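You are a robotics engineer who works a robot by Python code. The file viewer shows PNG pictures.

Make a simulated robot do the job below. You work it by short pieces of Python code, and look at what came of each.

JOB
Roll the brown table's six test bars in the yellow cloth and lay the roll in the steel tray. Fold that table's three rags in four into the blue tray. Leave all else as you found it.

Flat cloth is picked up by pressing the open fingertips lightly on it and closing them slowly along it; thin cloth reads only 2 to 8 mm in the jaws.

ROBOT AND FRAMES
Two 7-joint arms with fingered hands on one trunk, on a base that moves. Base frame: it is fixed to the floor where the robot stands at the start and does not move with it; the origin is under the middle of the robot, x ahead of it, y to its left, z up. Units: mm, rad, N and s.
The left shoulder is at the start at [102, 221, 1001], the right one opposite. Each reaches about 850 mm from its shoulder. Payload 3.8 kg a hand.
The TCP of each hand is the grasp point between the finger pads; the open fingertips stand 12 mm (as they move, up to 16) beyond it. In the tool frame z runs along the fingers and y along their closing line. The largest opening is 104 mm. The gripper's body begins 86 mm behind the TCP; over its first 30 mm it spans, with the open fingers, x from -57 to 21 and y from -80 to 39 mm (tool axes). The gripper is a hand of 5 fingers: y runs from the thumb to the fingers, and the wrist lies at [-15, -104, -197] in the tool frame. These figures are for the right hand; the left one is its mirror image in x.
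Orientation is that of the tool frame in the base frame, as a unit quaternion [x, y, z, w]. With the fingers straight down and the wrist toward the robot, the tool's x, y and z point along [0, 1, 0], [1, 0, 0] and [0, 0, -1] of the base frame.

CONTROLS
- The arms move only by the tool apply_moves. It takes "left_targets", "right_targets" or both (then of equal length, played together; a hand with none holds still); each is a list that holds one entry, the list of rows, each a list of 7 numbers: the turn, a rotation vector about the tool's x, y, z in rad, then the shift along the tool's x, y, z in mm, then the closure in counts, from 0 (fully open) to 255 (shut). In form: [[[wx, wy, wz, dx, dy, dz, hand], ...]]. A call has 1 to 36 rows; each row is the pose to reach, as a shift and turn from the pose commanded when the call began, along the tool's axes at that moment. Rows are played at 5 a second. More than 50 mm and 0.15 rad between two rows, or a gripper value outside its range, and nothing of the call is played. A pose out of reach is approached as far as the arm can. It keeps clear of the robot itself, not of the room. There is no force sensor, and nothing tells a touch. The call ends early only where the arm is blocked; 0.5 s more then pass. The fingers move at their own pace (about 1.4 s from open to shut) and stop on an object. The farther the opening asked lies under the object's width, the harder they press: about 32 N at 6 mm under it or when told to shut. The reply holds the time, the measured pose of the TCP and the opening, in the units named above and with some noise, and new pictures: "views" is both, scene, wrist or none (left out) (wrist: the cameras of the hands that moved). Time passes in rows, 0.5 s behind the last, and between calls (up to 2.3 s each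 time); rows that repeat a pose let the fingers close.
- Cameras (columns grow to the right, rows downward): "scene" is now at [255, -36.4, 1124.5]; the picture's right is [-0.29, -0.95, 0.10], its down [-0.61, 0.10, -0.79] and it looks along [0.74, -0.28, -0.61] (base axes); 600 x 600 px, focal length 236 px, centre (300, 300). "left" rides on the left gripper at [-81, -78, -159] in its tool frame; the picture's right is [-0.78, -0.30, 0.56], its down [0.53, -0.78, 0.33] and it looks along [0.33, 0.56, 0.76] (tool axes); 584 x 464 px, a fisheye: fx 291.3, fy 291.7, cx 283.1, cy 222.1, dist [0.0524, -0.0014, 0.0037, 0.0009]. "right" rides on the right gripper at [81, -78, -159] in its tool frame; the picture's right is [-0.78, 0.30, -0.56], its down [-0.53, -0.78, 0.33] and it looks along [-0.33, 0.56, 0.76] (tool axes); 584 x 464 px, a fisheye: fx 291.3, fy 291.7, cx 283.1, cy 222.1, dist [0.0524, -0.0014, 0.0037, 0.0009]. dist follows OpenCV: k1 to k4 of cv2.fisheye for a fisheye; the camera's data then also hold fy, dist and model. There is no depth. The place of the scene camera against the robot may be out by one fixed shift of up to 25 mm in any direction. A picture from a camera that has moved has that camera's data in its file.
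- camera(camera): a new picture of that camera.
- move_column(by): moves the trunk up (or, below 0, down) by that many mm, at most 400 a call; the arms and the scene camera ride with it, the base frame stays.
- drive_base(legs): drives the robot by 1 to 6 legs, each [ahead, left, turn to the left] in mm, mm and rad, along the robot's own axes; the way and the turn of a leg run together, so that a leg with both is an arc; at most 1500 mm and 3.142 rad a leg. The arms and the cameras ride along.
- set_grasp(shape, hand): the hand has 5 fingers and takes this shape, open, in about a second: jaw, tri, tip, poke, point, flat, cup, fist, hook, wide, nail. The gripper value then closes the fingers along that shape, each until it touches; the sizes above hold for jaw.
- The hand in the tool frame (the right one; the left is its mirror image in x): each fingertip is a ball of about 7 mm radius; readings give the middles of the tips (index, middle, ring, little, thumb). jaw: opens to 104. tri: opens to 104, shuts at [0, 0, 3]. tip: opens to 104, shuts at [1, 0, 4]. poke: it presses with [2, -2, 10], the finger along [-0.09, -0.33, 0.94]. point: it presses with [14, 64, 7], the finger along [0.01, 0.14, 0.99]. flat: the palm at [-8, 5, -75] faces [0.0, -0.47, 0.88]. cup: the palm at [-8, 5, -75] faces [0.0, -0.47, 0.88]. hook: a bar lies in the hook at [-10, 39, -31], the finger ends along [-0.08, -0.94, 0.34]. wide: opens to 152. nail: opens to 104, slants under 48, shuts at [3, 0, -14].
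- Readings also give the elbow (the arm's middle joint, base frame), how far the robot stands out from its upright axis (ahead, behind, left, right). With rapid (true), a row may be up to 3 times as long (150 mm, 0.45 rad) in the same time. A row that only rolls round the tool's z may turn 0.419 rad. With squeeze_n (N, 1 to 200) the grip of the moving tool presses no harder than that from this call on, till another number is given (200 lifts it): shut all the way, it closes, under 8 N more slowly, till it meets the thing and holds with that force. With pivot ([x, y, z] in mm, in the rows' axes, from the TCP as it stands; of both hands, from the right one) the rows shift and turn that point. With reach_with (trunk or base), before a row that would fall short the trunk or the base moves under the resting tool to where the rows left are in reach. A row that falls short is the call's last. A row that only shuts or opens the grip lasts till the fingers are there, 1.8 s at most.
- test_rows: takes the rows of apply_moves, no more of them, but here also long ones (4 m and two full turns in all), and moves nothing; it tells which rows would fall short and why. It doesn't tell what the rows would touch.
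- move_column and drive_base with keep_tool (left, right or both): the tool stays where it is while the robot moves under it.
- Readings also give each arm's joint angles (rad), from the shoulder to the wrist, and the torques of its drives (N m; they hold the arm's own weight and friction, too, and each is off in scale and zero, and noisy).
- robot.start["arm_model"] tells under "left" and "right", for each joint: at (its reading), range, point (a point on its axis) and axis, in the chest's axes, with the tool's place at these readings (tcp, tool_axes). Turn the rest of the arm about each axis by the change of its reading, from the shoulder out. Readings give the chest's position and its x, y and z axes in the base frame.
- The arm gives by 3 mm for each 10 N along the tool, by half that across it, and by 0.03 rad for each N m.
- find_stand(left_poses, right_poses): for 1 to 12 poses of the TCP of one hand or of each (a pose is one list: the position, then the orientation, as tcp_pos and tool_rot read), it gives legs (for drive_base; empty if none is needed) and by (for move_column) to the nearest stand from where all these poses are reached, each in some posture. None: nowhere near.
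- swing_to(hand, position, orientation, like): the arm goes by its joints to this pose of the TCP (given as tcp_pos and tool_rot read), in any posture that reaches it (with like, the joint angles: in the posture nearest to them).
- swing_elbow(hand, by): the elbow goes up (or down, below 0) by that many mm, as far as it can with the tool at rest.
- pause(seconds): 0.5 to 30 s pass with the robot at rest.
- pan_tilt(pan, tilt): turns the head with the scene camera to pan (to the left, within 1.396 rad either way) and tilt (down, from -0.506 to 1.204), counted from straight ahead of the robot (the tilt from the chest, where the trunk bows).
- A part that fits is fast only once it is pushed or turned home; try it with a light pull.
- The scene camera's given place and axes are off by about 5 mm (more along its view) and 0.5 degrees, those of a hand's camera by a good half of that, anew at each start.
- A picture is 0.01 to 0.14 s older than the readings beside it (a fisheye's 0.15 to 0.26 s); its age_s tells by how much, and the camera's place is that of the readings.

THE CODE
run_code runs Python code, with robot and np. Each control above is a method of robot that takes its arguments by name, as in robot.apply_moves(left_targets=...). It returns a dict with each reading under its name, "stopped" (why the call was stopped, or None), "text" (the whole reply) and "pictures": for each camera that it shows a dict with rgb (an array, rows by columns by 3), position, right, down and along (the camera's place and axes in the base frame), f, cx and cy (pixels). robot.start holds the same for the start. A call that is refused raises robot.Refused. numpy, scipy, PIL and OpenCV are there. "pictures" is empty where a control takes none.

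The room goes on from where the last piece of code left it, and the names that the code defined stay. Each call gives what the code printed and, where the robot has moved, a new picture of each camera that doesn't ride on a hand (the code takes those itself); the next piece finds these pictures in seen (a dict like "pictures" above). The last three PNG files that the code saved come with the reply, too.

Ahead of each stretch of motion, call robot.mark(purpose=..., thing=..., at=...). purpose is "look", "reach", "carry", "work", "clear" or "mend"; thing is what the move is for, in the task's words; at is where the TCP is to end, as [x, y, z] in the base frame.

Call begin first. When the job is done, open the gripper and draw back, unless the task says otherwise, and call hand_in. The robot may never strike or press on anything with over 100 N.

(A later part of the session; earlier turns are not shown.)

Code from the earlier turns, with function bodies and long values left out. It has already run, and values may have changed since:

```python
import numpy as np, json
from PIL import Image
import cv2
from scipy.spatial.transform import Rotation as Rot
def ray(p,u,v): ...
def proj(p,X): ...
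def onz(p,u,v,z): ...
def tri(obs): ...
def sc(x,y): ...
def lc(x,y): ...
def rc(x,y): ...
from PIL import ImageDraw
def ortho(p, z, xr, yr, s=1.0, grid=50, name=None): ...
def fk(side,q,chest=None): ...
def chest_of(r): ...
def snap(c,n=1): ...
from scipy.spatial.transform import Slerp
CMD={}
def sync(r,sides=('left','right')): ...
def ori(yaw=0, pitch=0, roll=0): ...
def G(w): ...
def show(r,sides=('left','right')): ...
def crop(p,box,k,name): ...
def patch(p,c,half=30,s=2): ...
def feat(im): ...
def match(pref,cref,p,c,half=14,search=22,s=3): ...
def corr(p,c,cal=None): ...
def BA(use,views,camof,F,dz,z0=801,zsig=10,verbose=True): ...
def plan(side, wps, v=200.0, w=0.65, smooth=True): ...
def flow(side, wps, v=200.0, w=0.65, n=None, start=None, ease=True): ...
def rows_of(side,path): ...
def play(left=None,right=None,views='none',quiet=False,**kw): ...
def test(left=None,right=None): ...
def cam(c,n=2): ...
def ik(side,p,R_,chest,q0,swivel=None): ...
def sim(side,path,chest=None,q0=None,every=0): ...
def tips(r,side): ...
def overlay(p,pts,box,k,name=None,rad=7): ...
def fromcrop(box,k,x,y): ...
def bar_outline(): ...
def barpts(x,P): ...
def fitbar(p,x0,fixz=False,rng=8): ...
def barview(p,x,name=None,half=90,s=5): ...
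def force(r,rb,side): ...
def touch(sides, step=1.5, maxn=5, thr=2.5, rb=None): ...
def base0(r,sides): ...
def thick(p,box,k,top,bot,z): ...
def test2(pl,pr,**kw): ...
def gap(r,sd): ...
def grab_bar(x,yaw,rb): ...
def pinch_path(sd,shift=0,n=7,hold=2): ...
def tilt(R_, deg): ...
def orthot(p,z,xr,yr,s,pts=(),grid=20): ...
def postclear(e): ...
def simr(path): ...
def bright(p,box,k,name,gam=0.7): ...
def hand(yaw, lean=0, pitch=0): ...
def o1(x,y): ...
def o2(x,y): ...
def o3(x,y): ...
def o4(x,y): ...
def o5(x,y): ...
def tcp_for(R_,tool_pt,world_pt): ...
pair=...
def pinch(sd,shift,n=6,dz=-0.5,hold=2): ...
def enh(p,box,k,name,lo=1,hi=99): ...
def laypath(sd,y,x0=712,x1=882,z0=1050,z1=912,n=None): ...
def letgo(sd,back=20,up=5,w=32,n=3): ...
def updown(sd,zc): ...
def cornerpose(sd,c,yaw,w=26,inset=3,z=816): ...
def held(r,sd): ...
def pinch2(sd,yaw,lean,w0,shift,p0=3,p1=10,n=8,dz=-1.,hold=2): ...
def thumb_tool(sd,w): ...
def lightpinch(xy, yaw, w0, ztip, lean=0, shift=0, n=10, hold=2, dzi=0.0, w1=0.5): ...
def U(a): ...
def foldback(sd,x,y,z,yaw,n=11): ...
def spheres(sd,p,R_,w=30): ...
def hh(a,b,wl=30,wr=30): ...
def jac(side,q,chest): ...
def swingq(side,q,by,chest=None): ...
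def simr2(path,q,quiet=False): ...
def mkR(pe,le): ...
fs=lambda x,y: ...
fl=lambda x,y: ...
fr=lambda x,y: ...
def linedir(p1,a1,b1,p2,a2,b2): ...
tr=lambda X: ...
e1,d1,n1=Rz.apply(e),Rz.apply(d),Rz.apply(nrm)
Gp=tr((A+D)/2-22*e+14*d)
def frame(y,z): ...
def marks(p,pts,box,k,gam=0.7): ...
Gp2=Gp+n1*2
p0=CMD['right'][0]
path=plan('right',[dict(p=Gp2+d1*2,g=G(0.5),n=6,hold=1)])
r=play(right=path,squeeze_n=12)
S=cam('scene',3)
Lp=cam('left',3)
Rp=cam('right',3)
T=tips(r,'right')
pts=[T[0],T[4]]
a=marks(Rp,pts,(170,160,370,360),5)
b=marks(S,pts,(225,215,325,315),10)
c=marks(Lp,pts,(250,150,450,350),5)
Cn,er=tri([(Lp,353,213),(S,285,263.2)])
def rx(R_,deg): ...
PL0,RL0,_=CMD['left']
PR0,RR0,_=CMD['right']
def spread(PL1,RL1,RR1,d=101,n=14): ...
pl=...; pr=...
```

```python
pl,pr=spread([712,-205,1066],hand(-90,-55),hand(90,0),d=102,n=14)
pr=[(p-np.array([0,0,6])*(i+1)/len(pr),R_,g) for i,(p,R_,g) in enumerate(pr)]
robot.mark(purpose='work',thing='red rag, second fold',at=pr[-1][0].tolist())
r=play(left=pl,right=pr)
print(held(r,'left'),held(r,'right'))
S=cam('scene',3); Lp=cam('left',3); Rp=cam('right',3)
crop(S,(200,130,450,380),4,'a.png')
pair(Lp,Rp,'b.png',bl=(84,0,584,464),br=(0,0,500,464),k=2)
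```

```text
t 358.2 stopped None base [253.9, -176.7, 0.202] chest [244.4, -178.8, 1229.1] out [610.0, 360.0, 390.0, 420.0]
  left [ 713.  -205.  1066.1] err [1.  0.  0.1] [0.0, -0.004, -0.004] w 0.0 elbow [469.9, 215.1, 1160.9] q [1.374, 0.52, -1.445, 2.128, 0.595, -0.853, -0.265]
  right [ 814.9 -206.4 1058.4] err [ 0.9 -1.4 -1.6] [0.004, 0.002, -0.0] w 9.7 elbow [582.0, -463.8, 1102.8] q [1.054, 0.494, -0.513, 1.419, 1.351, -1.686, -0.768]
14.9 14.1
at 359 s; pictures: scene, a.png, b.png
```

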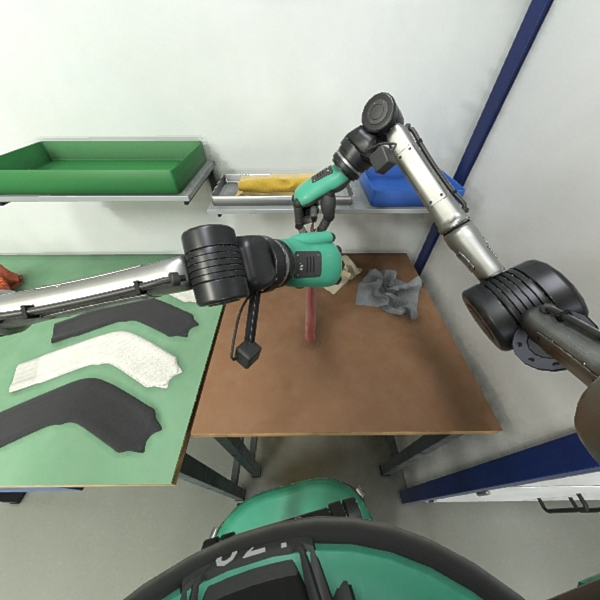

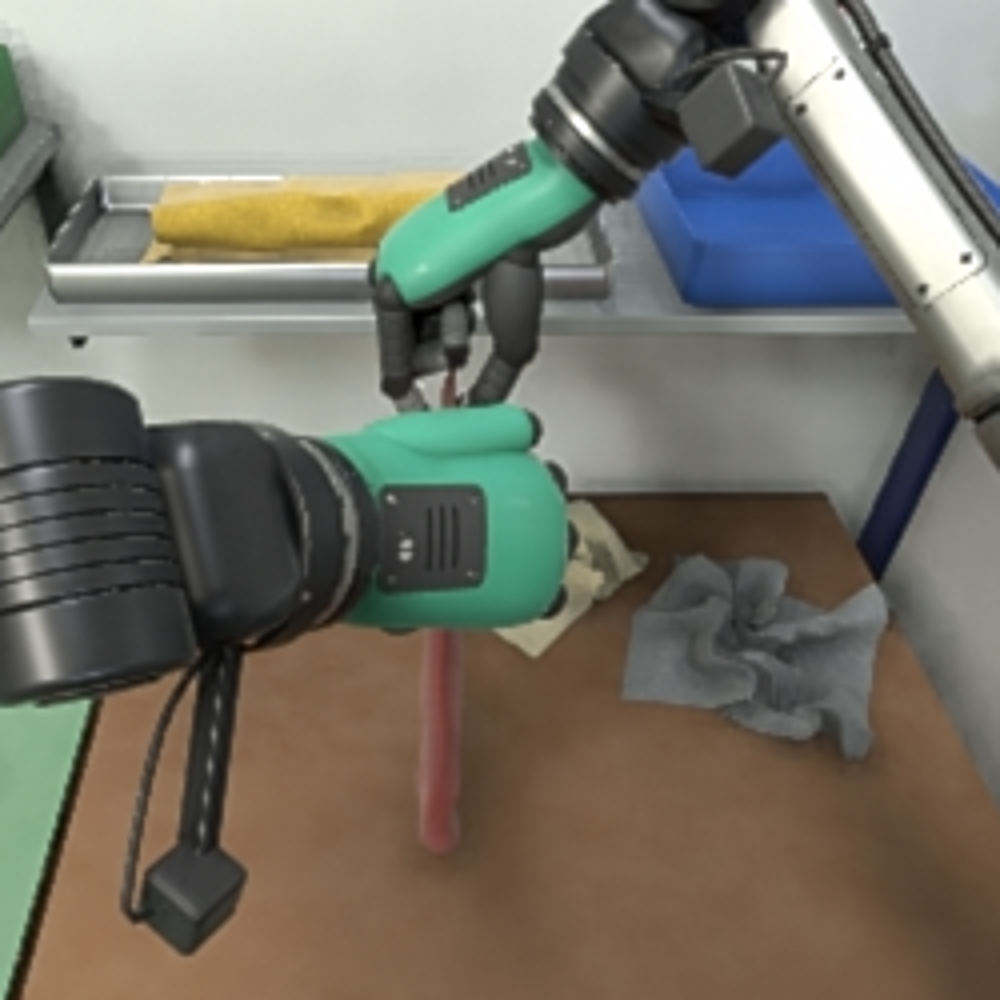

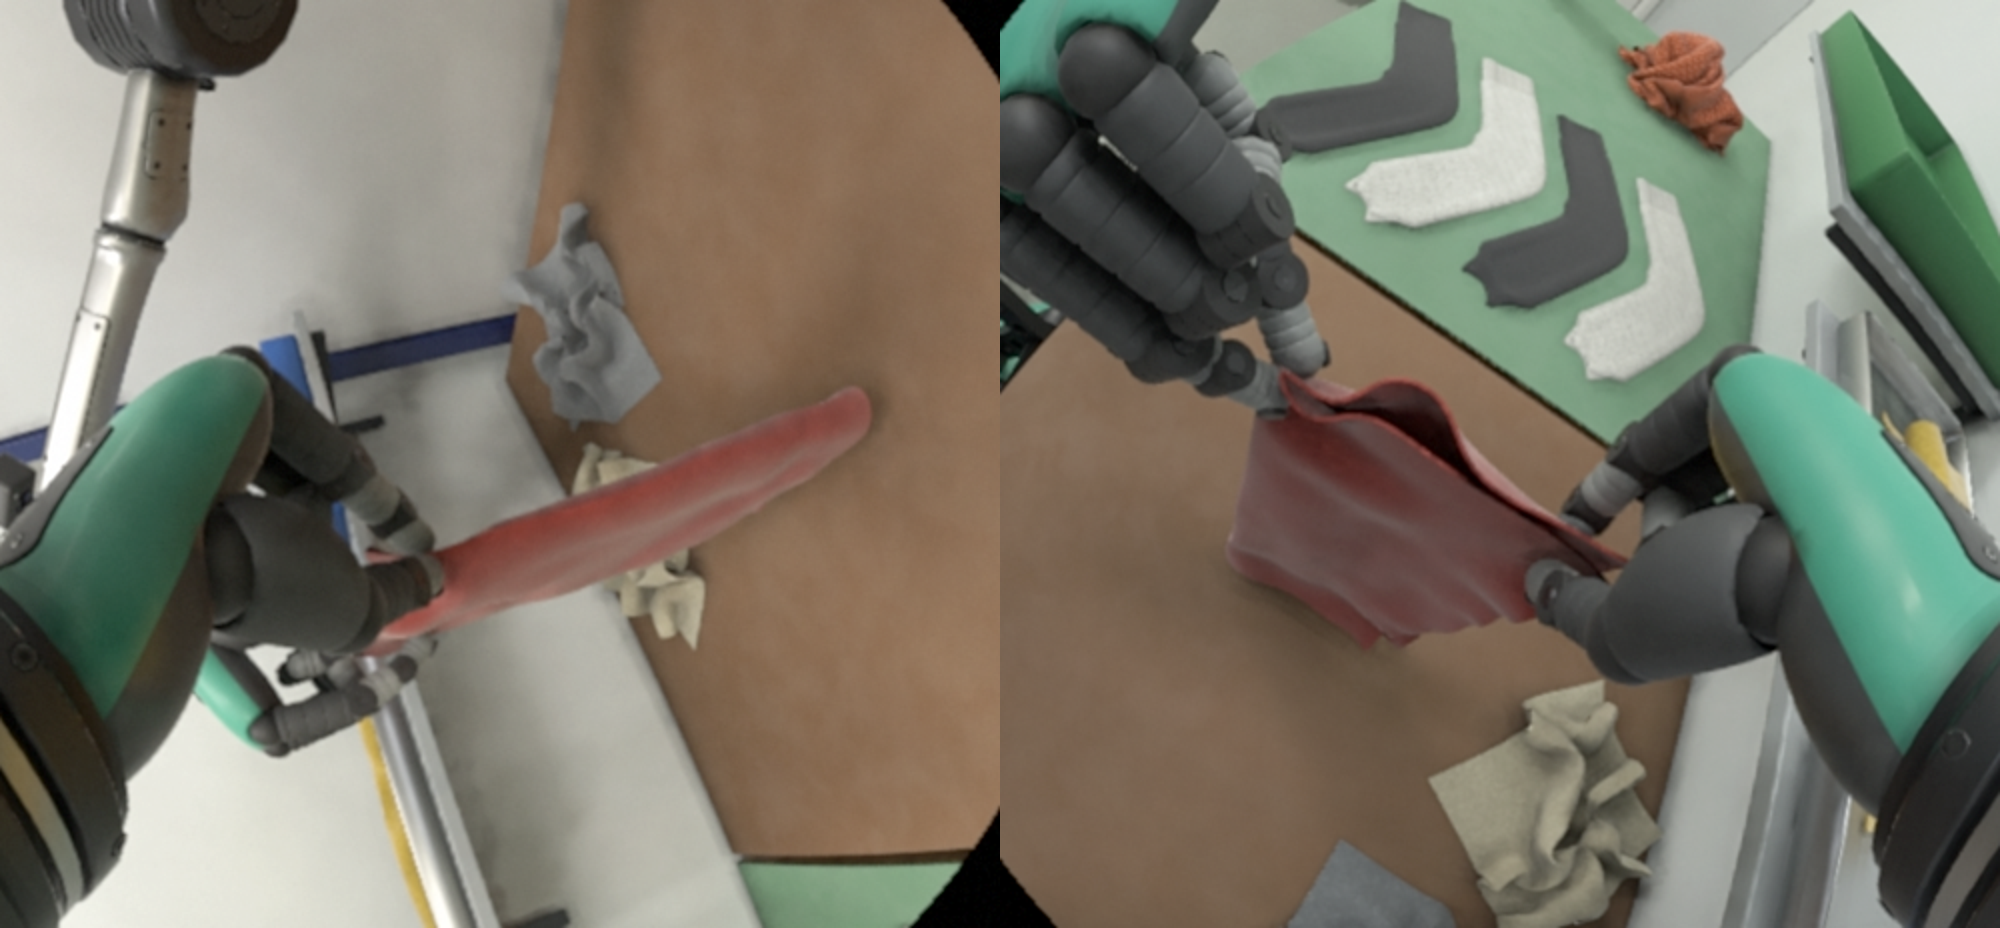

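```python
print('M2',tri([(S,310,342),(Lp,515,202),(Rp,116,281)]))
def ony(p,u,v,y):
    o,d=ray(p,u,v); return o+d*(y-o[1])/d[1]
print(ony(Rp,186,323,-205),ony(Rp,203,322,-205))
def lay2(dys,zs,tl,ts,n=None,leanL=None):
    # both hands together: y shifts and heights of the left grip, tilt about x
    PL,RL,_=CMD['left']; PR,RR,_=CMD['right']; off=PR-PL
    wl=[];wr=[]
    for i,(dy,z,a,t) in enumerate(zip(dys,zs,tl,ts)):
        p=np.array([PL[0],PL[1]+dy,z]); o=np.array([off[0],0,0])+rx(Rot.identity(),a).apply([0,0,-6])
        wl.append(dict(p=p,R=rx(hand(-90,leanL[i] if leanL else -55),a),t=t)); wr.append(dict(p=p+o,R=rx(hand(90,0),a),t=t))
    pl=flow('left',wl,v=1e3,w=10,n=n); pr=flow('right',wr,v=1e3,w=10,n=len(pl)); return pl,pr
pl,pr=lay2([10,60,118,165],[1046,1015,968,918],[-2,-6,-10,-12],[0.4,0.5,0.6,0.6])
print([hh(a,b,1,1) for a,b in zip(pl,pr)][::3]); sim('left',pl); simr(pr); test2(pl,pr)
```

```text
M2 (array([ 721.49, -210.38,  814.07]), [0.4, 6.4, 6.6])
[ 851.11 -205.    714.05] [ 854.19 -205.    798.14]
[(70, 26, 64, 1047, 1040), (70, 26, 64, 1014, 1007), (70, 26, 64, 965, 963), (70, 26, 64, 914, 916)]
left end elbow [ 333.83  304.13 1124.32] wrist [ 559.05   88.21 1018.94] q [1.01, 1.02, -1.51, 2.01, 0.38, -0.06, -0.32] worst 0.0 min-y elbow [ 464.81  218.68 1153.55]
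post clearance of the elbow centre 160 at [ 581.68 -461.64 1100.65] end elbow [ 585.44 -322.82 1103.12] q [1.13, 0.03, -0.84, 0.89, 1.04, -1.4, -0.78] err 0.0
11 every row is in reach
at 359 s; pictures: scene
```

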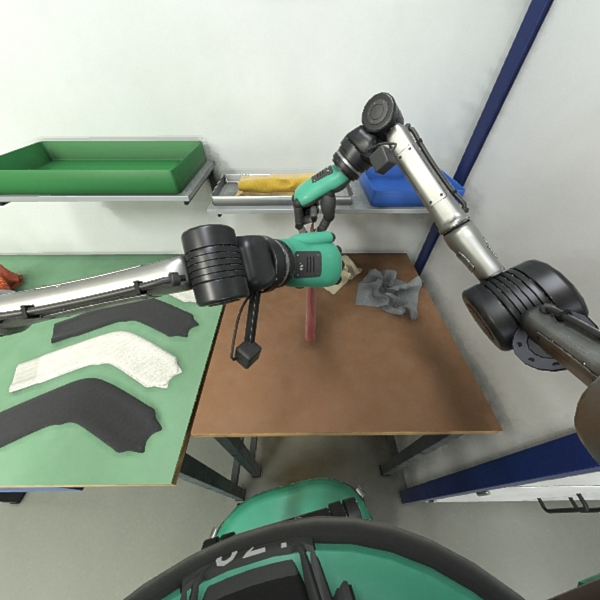

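```python
robot.mark(purpose='work',thing='red rag, second fold',at=pr[-1][0].tolist())
r=play(left=pl,right=pr)
print(held(r,'left'),held(r,'right'))
S=cam('scene',3); Lp=cam('left',3); Rp=cam('right',3)
crop(S,(180,200,380,400),5,'a.png')
pair(Lp,Rp,'b.png',bl=(84,0,584,464),br=(0,0,500,464),k=2)
Image.fromarray(np.hstack([orthot(q,803,(660,880),(-260,0),3) for q in (S,Rp)])).save('c.png')
```

```text
t 361.8 stopped None base [253.9, -176.7, 0.202] chest [244.5, -177.9, 1229.1] out [650.0, 360.0, 520.0, 340.0]
  left [712.4 -39.4 918.1] err [0.4 0.6 0.1] [-0.0, 0.003, 0.003] w 0.0 elbow [333.9, 304.0, 1124.2] q [1.007, 1.026, -1.506, 2.011, 0.4, -0.059, -0.34]
  right [815.3 -41.3 910.5] err [ 1.3  -0.05 -1.63] [0.001, -0.006, 0.001] w 9.7 elbow [585.3, -322.0, 1101.8] q [1.129, 0.031, -0.833, 0.887, 1.028, -1.396, -0.785]
14.9 14.1
at 362 s; pictures: scene, a.png, b.png, c.png
```

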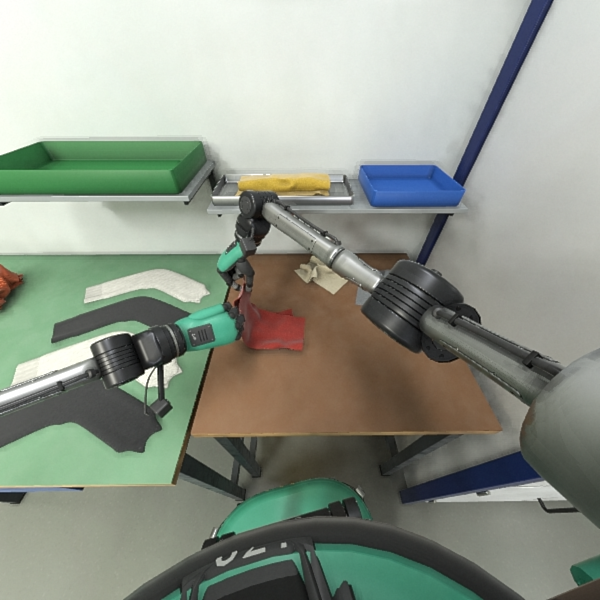

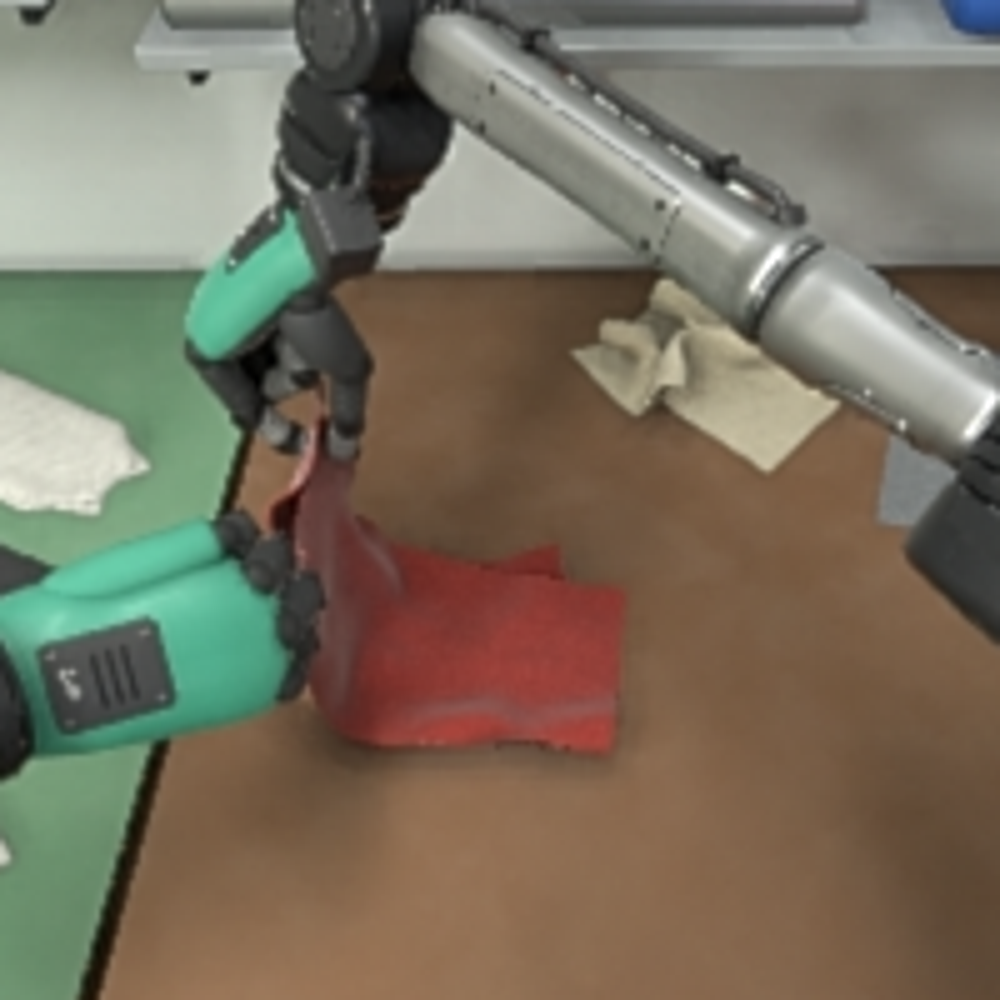

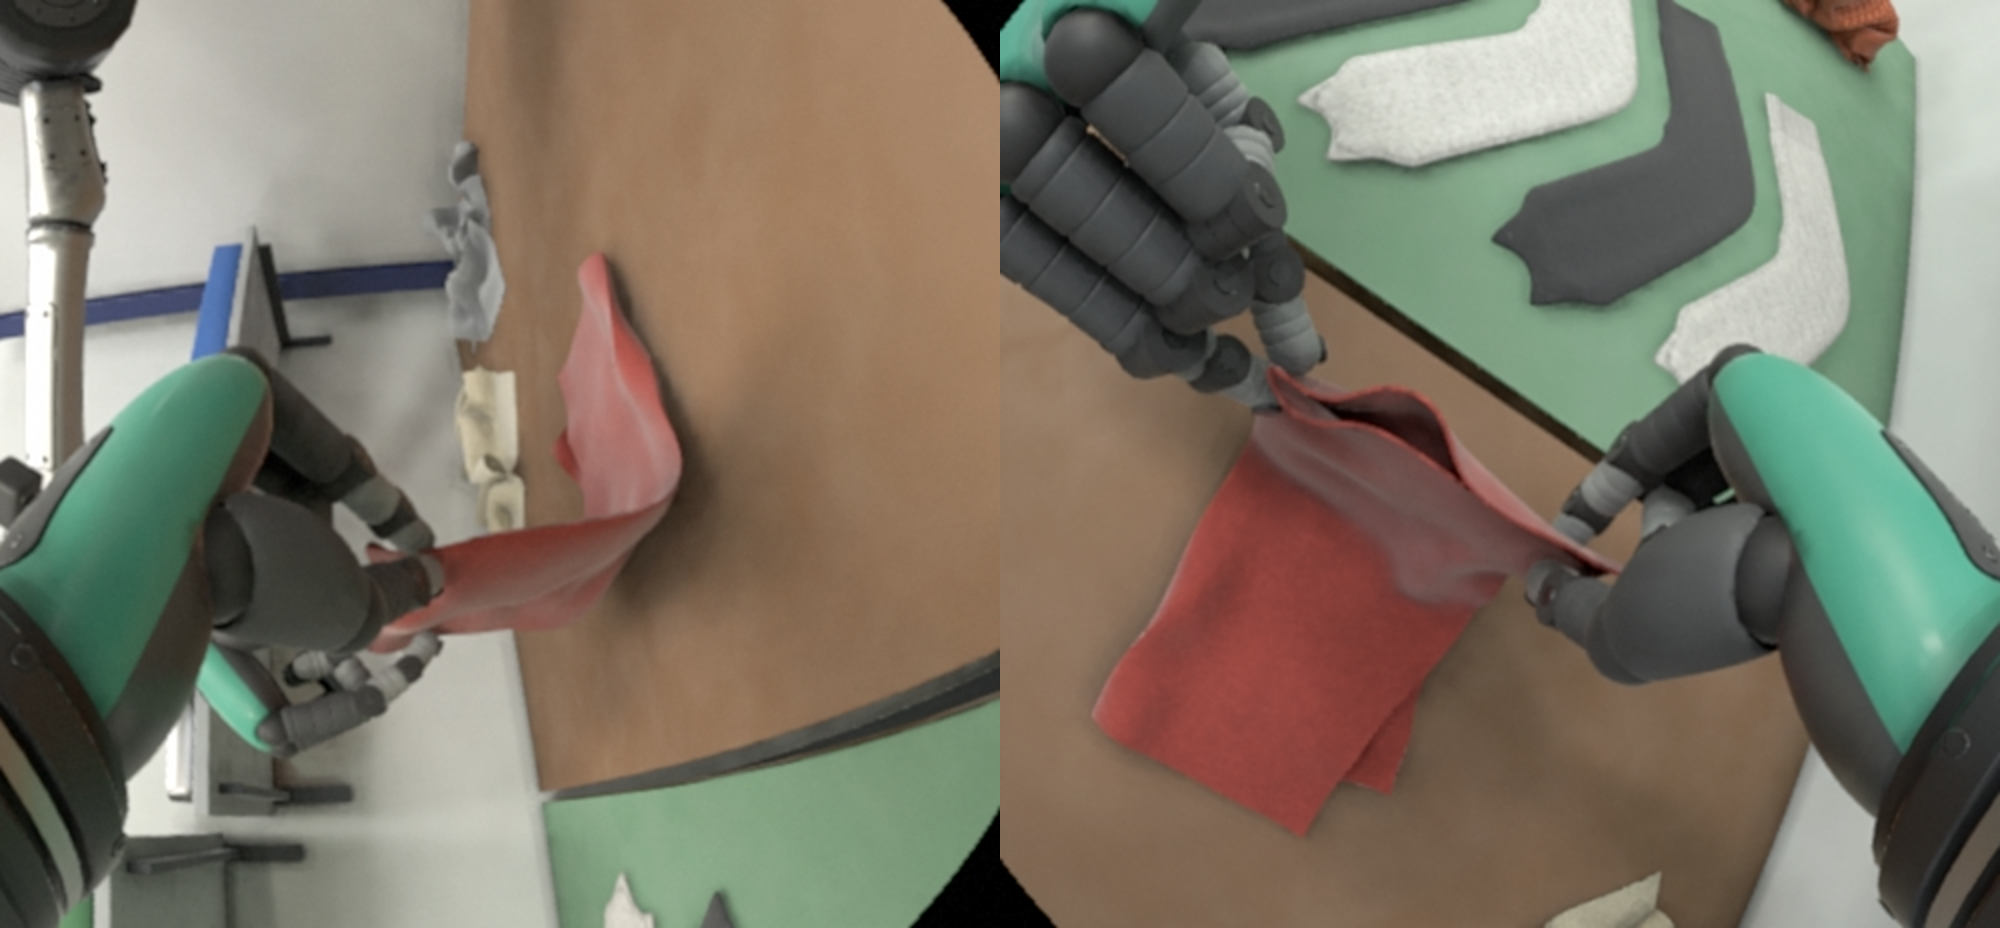

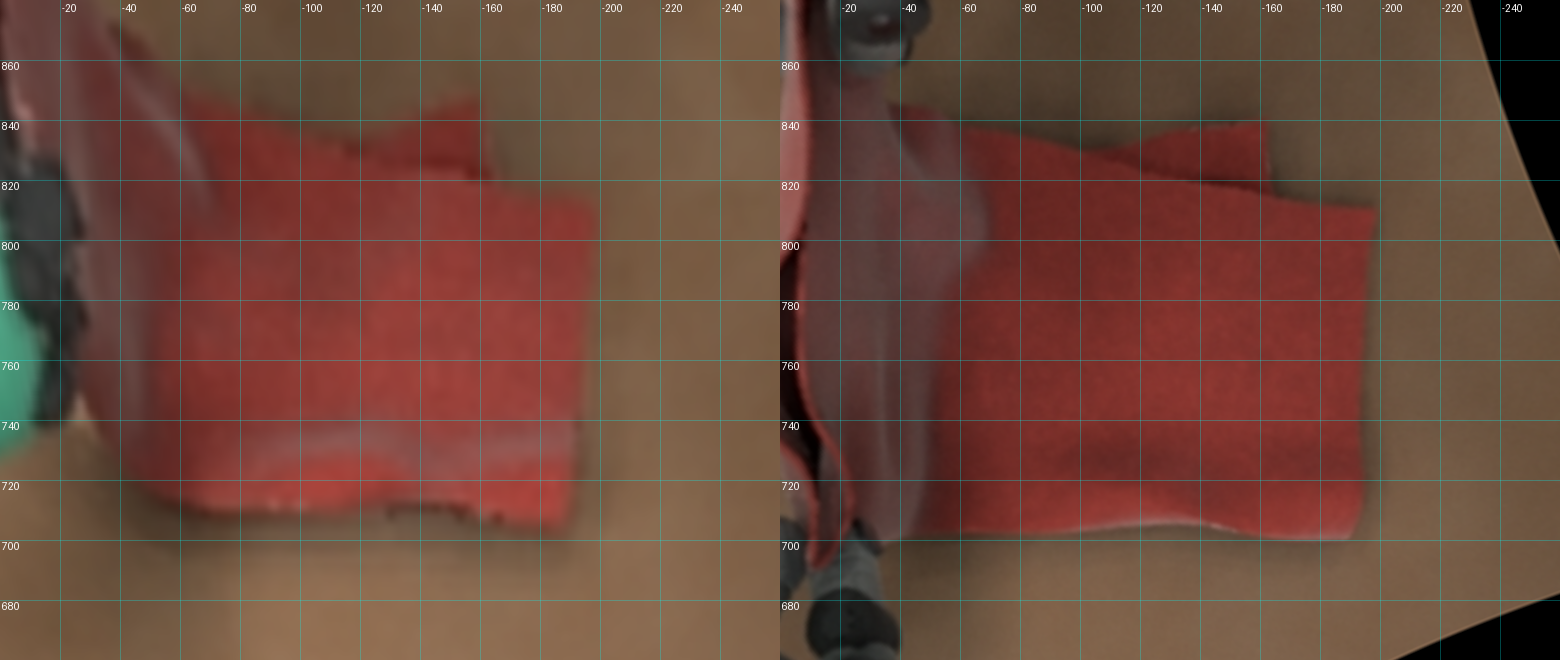

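```python
y0=CMD['left'][0][1]
pl,pr=lay2([-88-y0,-136-y0,-162-y0,-166-y0],[899,868,840,829],[2,14,22,24],[0.6,0.7,0.5,0.3])
print([hh(a,b,1,1) for a,b in zip(pl,pr)][::2]); sim('left',pl); m=simr(pr)
if test2(pl,pr) and m>105:
    robot.mark(purpose='work',thing='red rag, second fold',at=pr[-1][0].tolist())
    r=play(left=pl,right=pr)
    print(held(r,'left'),held(r,'right'))
    S=cam('scene',3); Lp=cam('left',3); Rp=cam('right',3)
    crop(S,(180,200,380,400),5,'a.png')
    pair(Lp,Rp,'b.png',bl=(84,0,584,464),br=(0,0,500,464),k=2)
```

```text
[(70, 26, 64, 898, 895), (70, 26, 64, 889, 883), (70, 26, 64, 873, 867), (70, 26, 64, 854, 848), (70, 26, 64, 831, 826), (70, 26, 64, 815, 811)]
left end elbow [ 441.82  177.39 1059.14] wrist [ 558.98 -121.6   986.11] q [1.0, 0.4, -1.65, 1.79, 0.18, -0.87, -0.48] worst 0.1 min-y elbow [ 441.82  177.39 1059.14]
post clearance of the elbow centre 182 at [ 521.65 -439.98 1013.44] end elbow [ 518.36 -437.21 1009.83] q [0.65, 0.34, -0.41, 1.02, 1.56, -1.23, -1.46] err 0.0
11 every row is in reach
t 364.4 stopped None base [253.9, -176.7, 0.202] chest [244.7, -178.9, 1229.2] out [610.0, 360.0, 370.0, 380.0]
  left [ 712.9 -165.4  828.8] err [ 0.9  0.6 -0.2] [0.001, 0.003, 0.0] w 0.0 elbow [444.0, 176.9, 1062.8] q [1.019, 0.407, -1.669, 1.794, 0.175, -0.866, -0.464]
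  right [ 815.2 -163.8  821.7] err [ 1.2  -0.24 -1.82] [-0.002, -0.006, 0.001] w 9.7 elbow [518.1, -436.0, 1009.0] q [0.649, 0.335, -0.4, 1.019, 1.548, -1.234, -1.468]
14.9 13.6
at 364 s; pictures: scene, a.png, b.png
```

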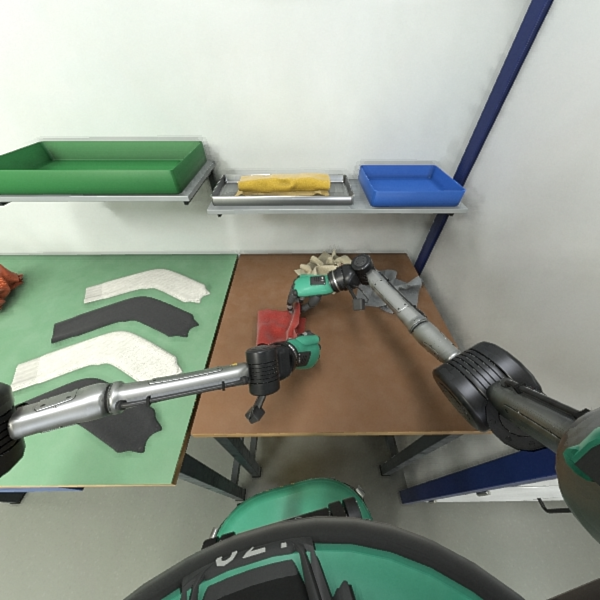

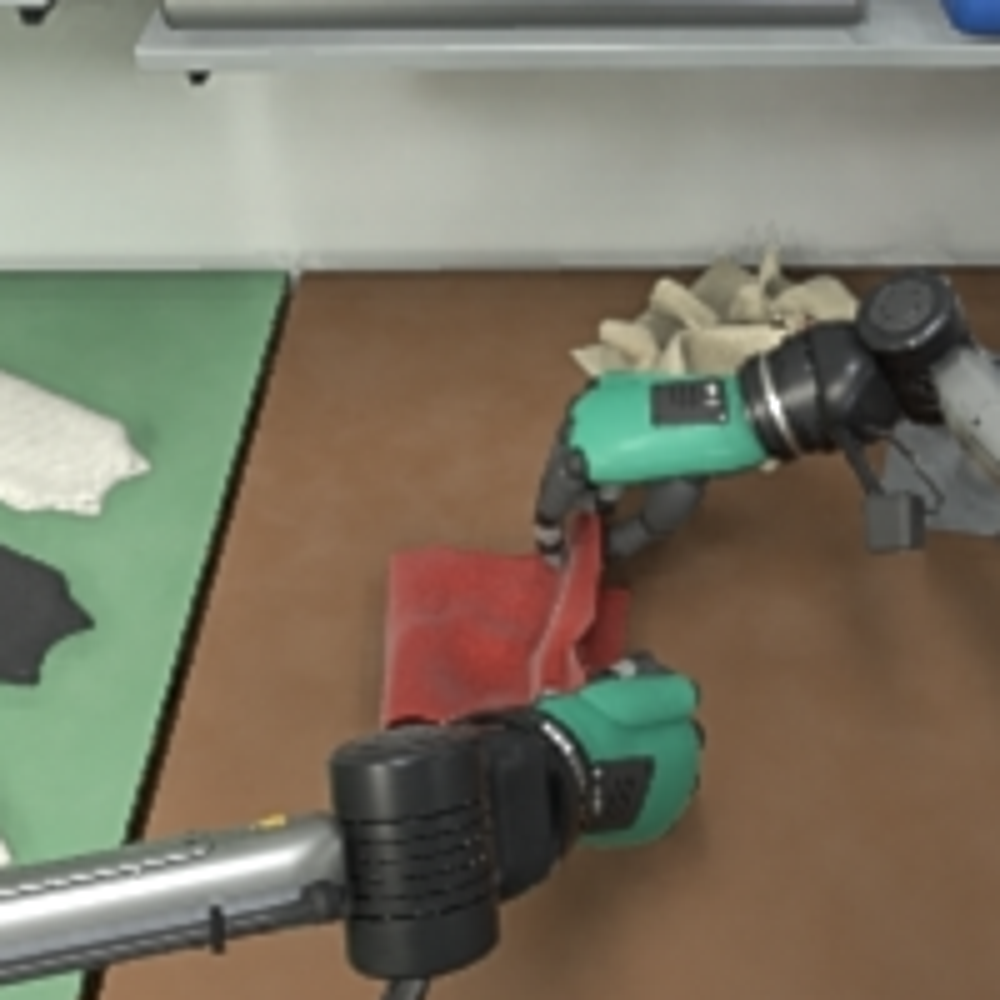

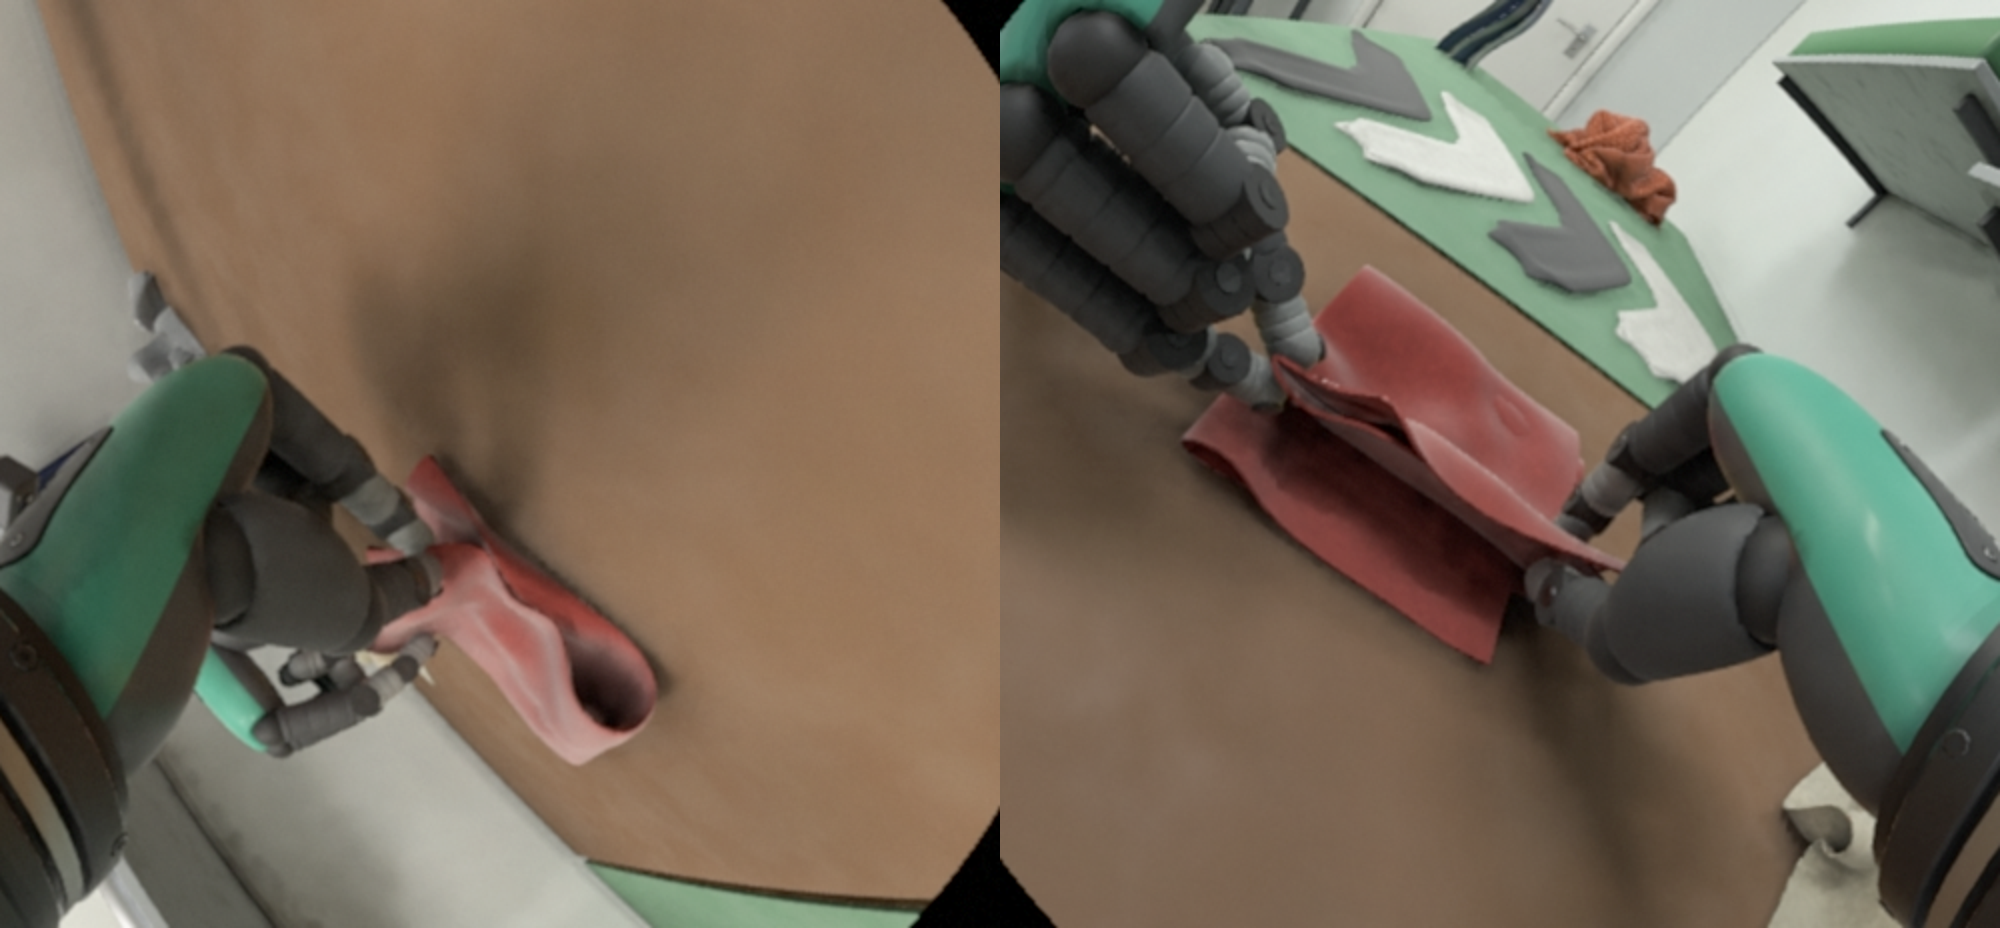

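```python
PL,RL,_=CMD['left']; PR,RR,_=CMD['right']
pl=plan('left',[dict(p=PL+[-2,-11,8],g=G(30),n=3)]); pr=plan('right',[dict(p=PR+[0,-12,8],g=G(32),n=3)])
pl+=flow('left',[dict(p=PL+[-22,-12,34],t=0.4),dict(p=PL+[-55,30,75],R=rx(hand(-85,-45),12),t=0.6),dict(p=[640,-25,935],R=hand(-65,-28),g=G(36),t=0.8)],start=pl[-1],v=170,n=9)
pr+=flow('right',[dict(p=PR+[0,-20,40],t=0.5),dict(p=PR+[-12,0,68],R=rx(hand(88,4),16),t=0.6),dict(p=[772,-98,885],R=hand(88,8,4),g=G(44),t=0.7)],start=pr[-1],v=170,n=9)
print([hh(a,b,32,36) for a,b in zip(pl,pr)]); sim('left',pl); m=simr(pr)
if test2(pl,pr) and m>105:
    robot.mark(purpose='clear',thing='red rag',at=pr[-1][0].tolist())
    r=play(left=pl,right=pr)
    S=cam('scene',3); Lp=cam('left',3); Rp=cam('right',3)
    crop(S,(180,200,380,400),5,'a.png')
    pair(Lp,Rp,'b.png',bl=(84,0,584,464),br=(0,0,500,464),k=2)
    Image.fromarray(np.hstack([orthot(q,808,(660,880),(-240,-30),3) for q in (S,Rp,Lp)])).save('c.png')
```

```text
[(71, 26, 64, 811, 806), (72, 26, 64, 814, 809), (72, 26, 64, 816, 812), (81, 26, 64, 829, 825), (87, 24, 64, 843, 838), (91, 24, 64, 860, 850), (95, 24, 64, 876, 863), (96, 24, 64, 889, 873), (94, 26, 64, 900, 875), (94, 26, 64, 910, 876), (82, 24, 48, 918, 876), (69, 24, 48, 924, 873)]
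left end elbow [ 335.12  305.6  1129.44] wrist [ 523.93   36.1  1116.15] q [1.0, 1.03, -1.31, 2.31, 0.72, -0.88, -0.1] worst 0.1 min-y elbow [ 448.54  170.6  1062.99]
post clearance of the elbow centre 151 at [ 511.04 -471.07 1013.49] end elbow [ 523.43 -440.41 1014.72] q [0.69, 0.38, -0.67, 1.54, 1.05, -1.2, -0.79] err 0.0
12 every row is in reach
t 367.6 stopped None base [253.9, -176.8, 0.202] chest [244.3, -178.7, 1230.0] out [580.0, 360.0, 520.0, 390.0]
  left [640.5 -25.  935.1] err [0.5 0.  0.1] [-0.002, -0.001, -0.001] w 36.9 elbow [335.1, 305.0, 1129.2] q [0.995, 1.028, -1.304, 2.311, 0.717, -0.881, -0.108]
  right [773.  -98.4 883.3] err [ 1.  -0.4 -1.7] [0.001, -0.001, -0.0] w 43.9 elbow [524.9, -441.9, 1017.0] q [0.698, 0.387, -0.686, 1.536, 1.059, -1.189, -0.787]
at 368 s; pictures: scene, a.png, b.png, c.png
```

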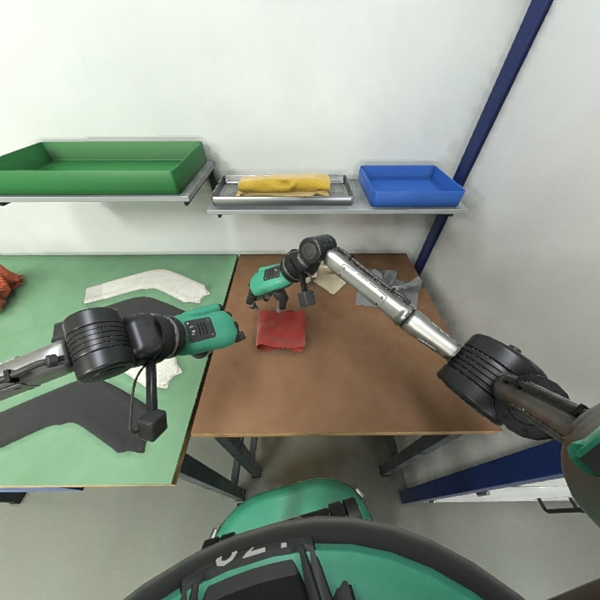

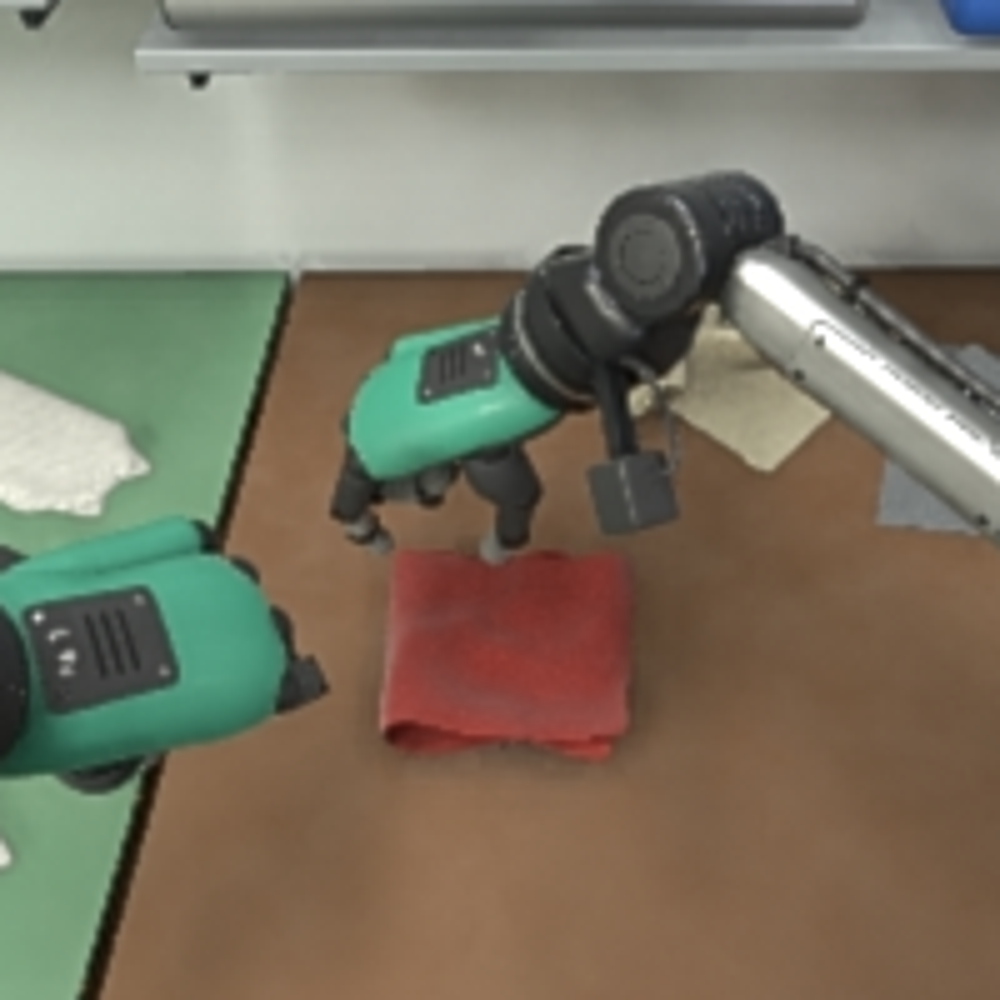

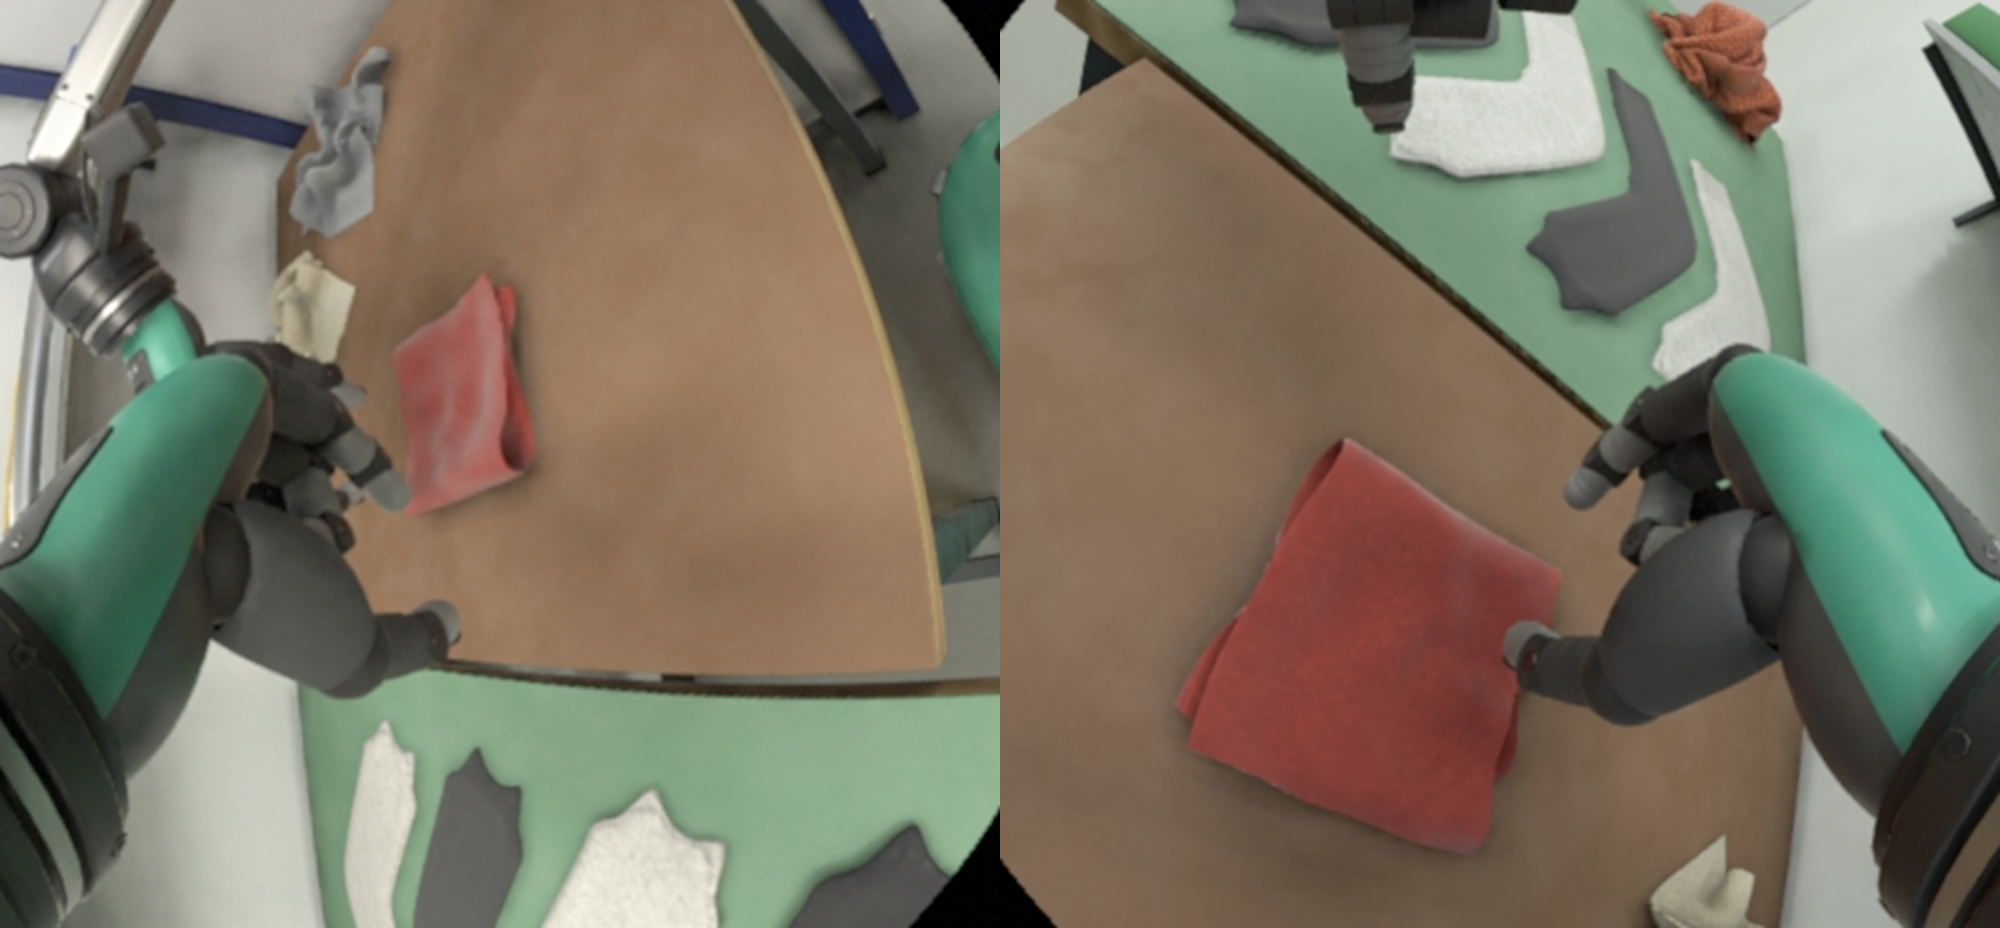

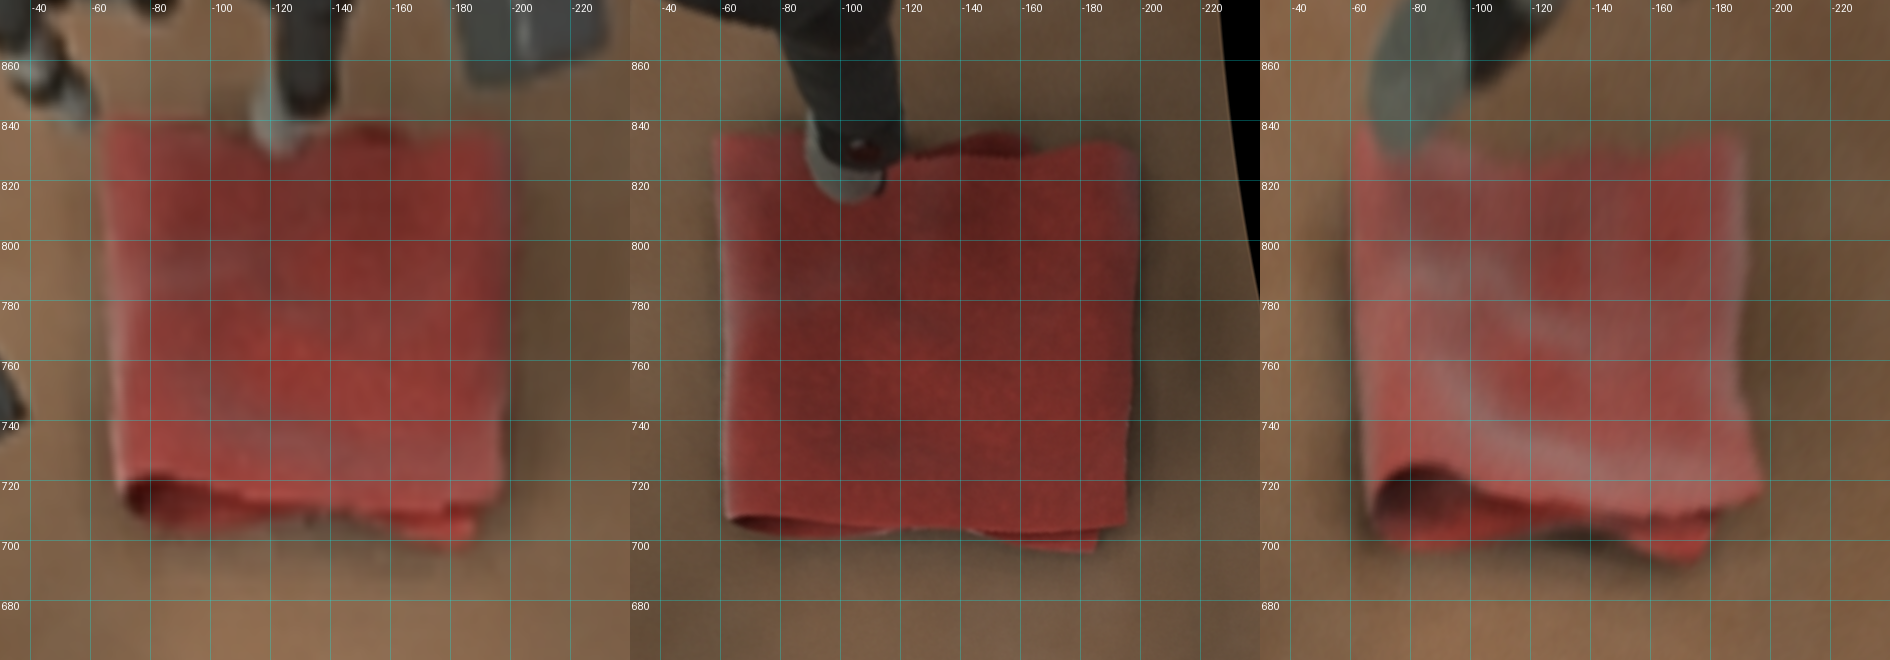

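```python
print(tri([(Rp,172.5,219.5),(Lp,343,236.5),(S,256.4,344.4)]))
print(tri([(Rp,281,286),(S,258.8,310.8),(Lp,290,257)]))
print(tri([(Rp,94.5,373),(Lp,326.5,137.5),(S,305.2,346.4)]))
def onx(p,u,v,x):
    o,d=ray(p,u,v); return o+d*(x-o[0])/d[0]
def orthox(p,x,yr,zr,s=6):
    ys=np.arange(yr[1],yr[0],-1/s); zs=np.arange(zr[1],zr[0],-1/s); Z,Y=np.meshgrid(zs,ys,indexing='ij')
    uv=proj(p,np.stack([np.full_like(Y,x),Y,Z],-1)).astype(np.float32)
    I=Image.fromarray(cv2.remap(p['rgb'],uv[...,0],uv[...,1],cv2.INTER_CUBIC)); d=ImageDraw.Draw(I,'RGBA')
    for y in np.arange(np.ceil(yr[0]/10)*10,yr[1],10): c=(yr[1]-y)*s; d.line([(c,0),(c,I.height)],fill=(0,255,255,70)); d.text((c+2,2),str(int(y)))
    for z in np.arange(np.ceil(zr[0]/10)*10,zr[1],10): c=(zr[1]-z)*s; d.line([(0,c),(I.width,c)],fill=(0,255,255,70)); d.text((2,c+2),str(int(z)))
    return np.array(I)
Image.fromarray(np.vstack([orthox(Lp,704,(-210,-40),(785,850)),orthox(S,704,(-210,-40),(785,850))])).save('a.png')
enh(Rp,(70,200,300,440),4,'b.png')
```

```text
(array([709.59, -68.26, 815.06]), [3.5, 4.2, 6.9])
(array([834.85, -61.16, 806.79]), [3.6, 3.9, 2.5])
(array([ 708.59, -194.38,  812.45]), [3.0, 3.6, 3.0])
at 368 s; pictures: a.png, b.png
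```

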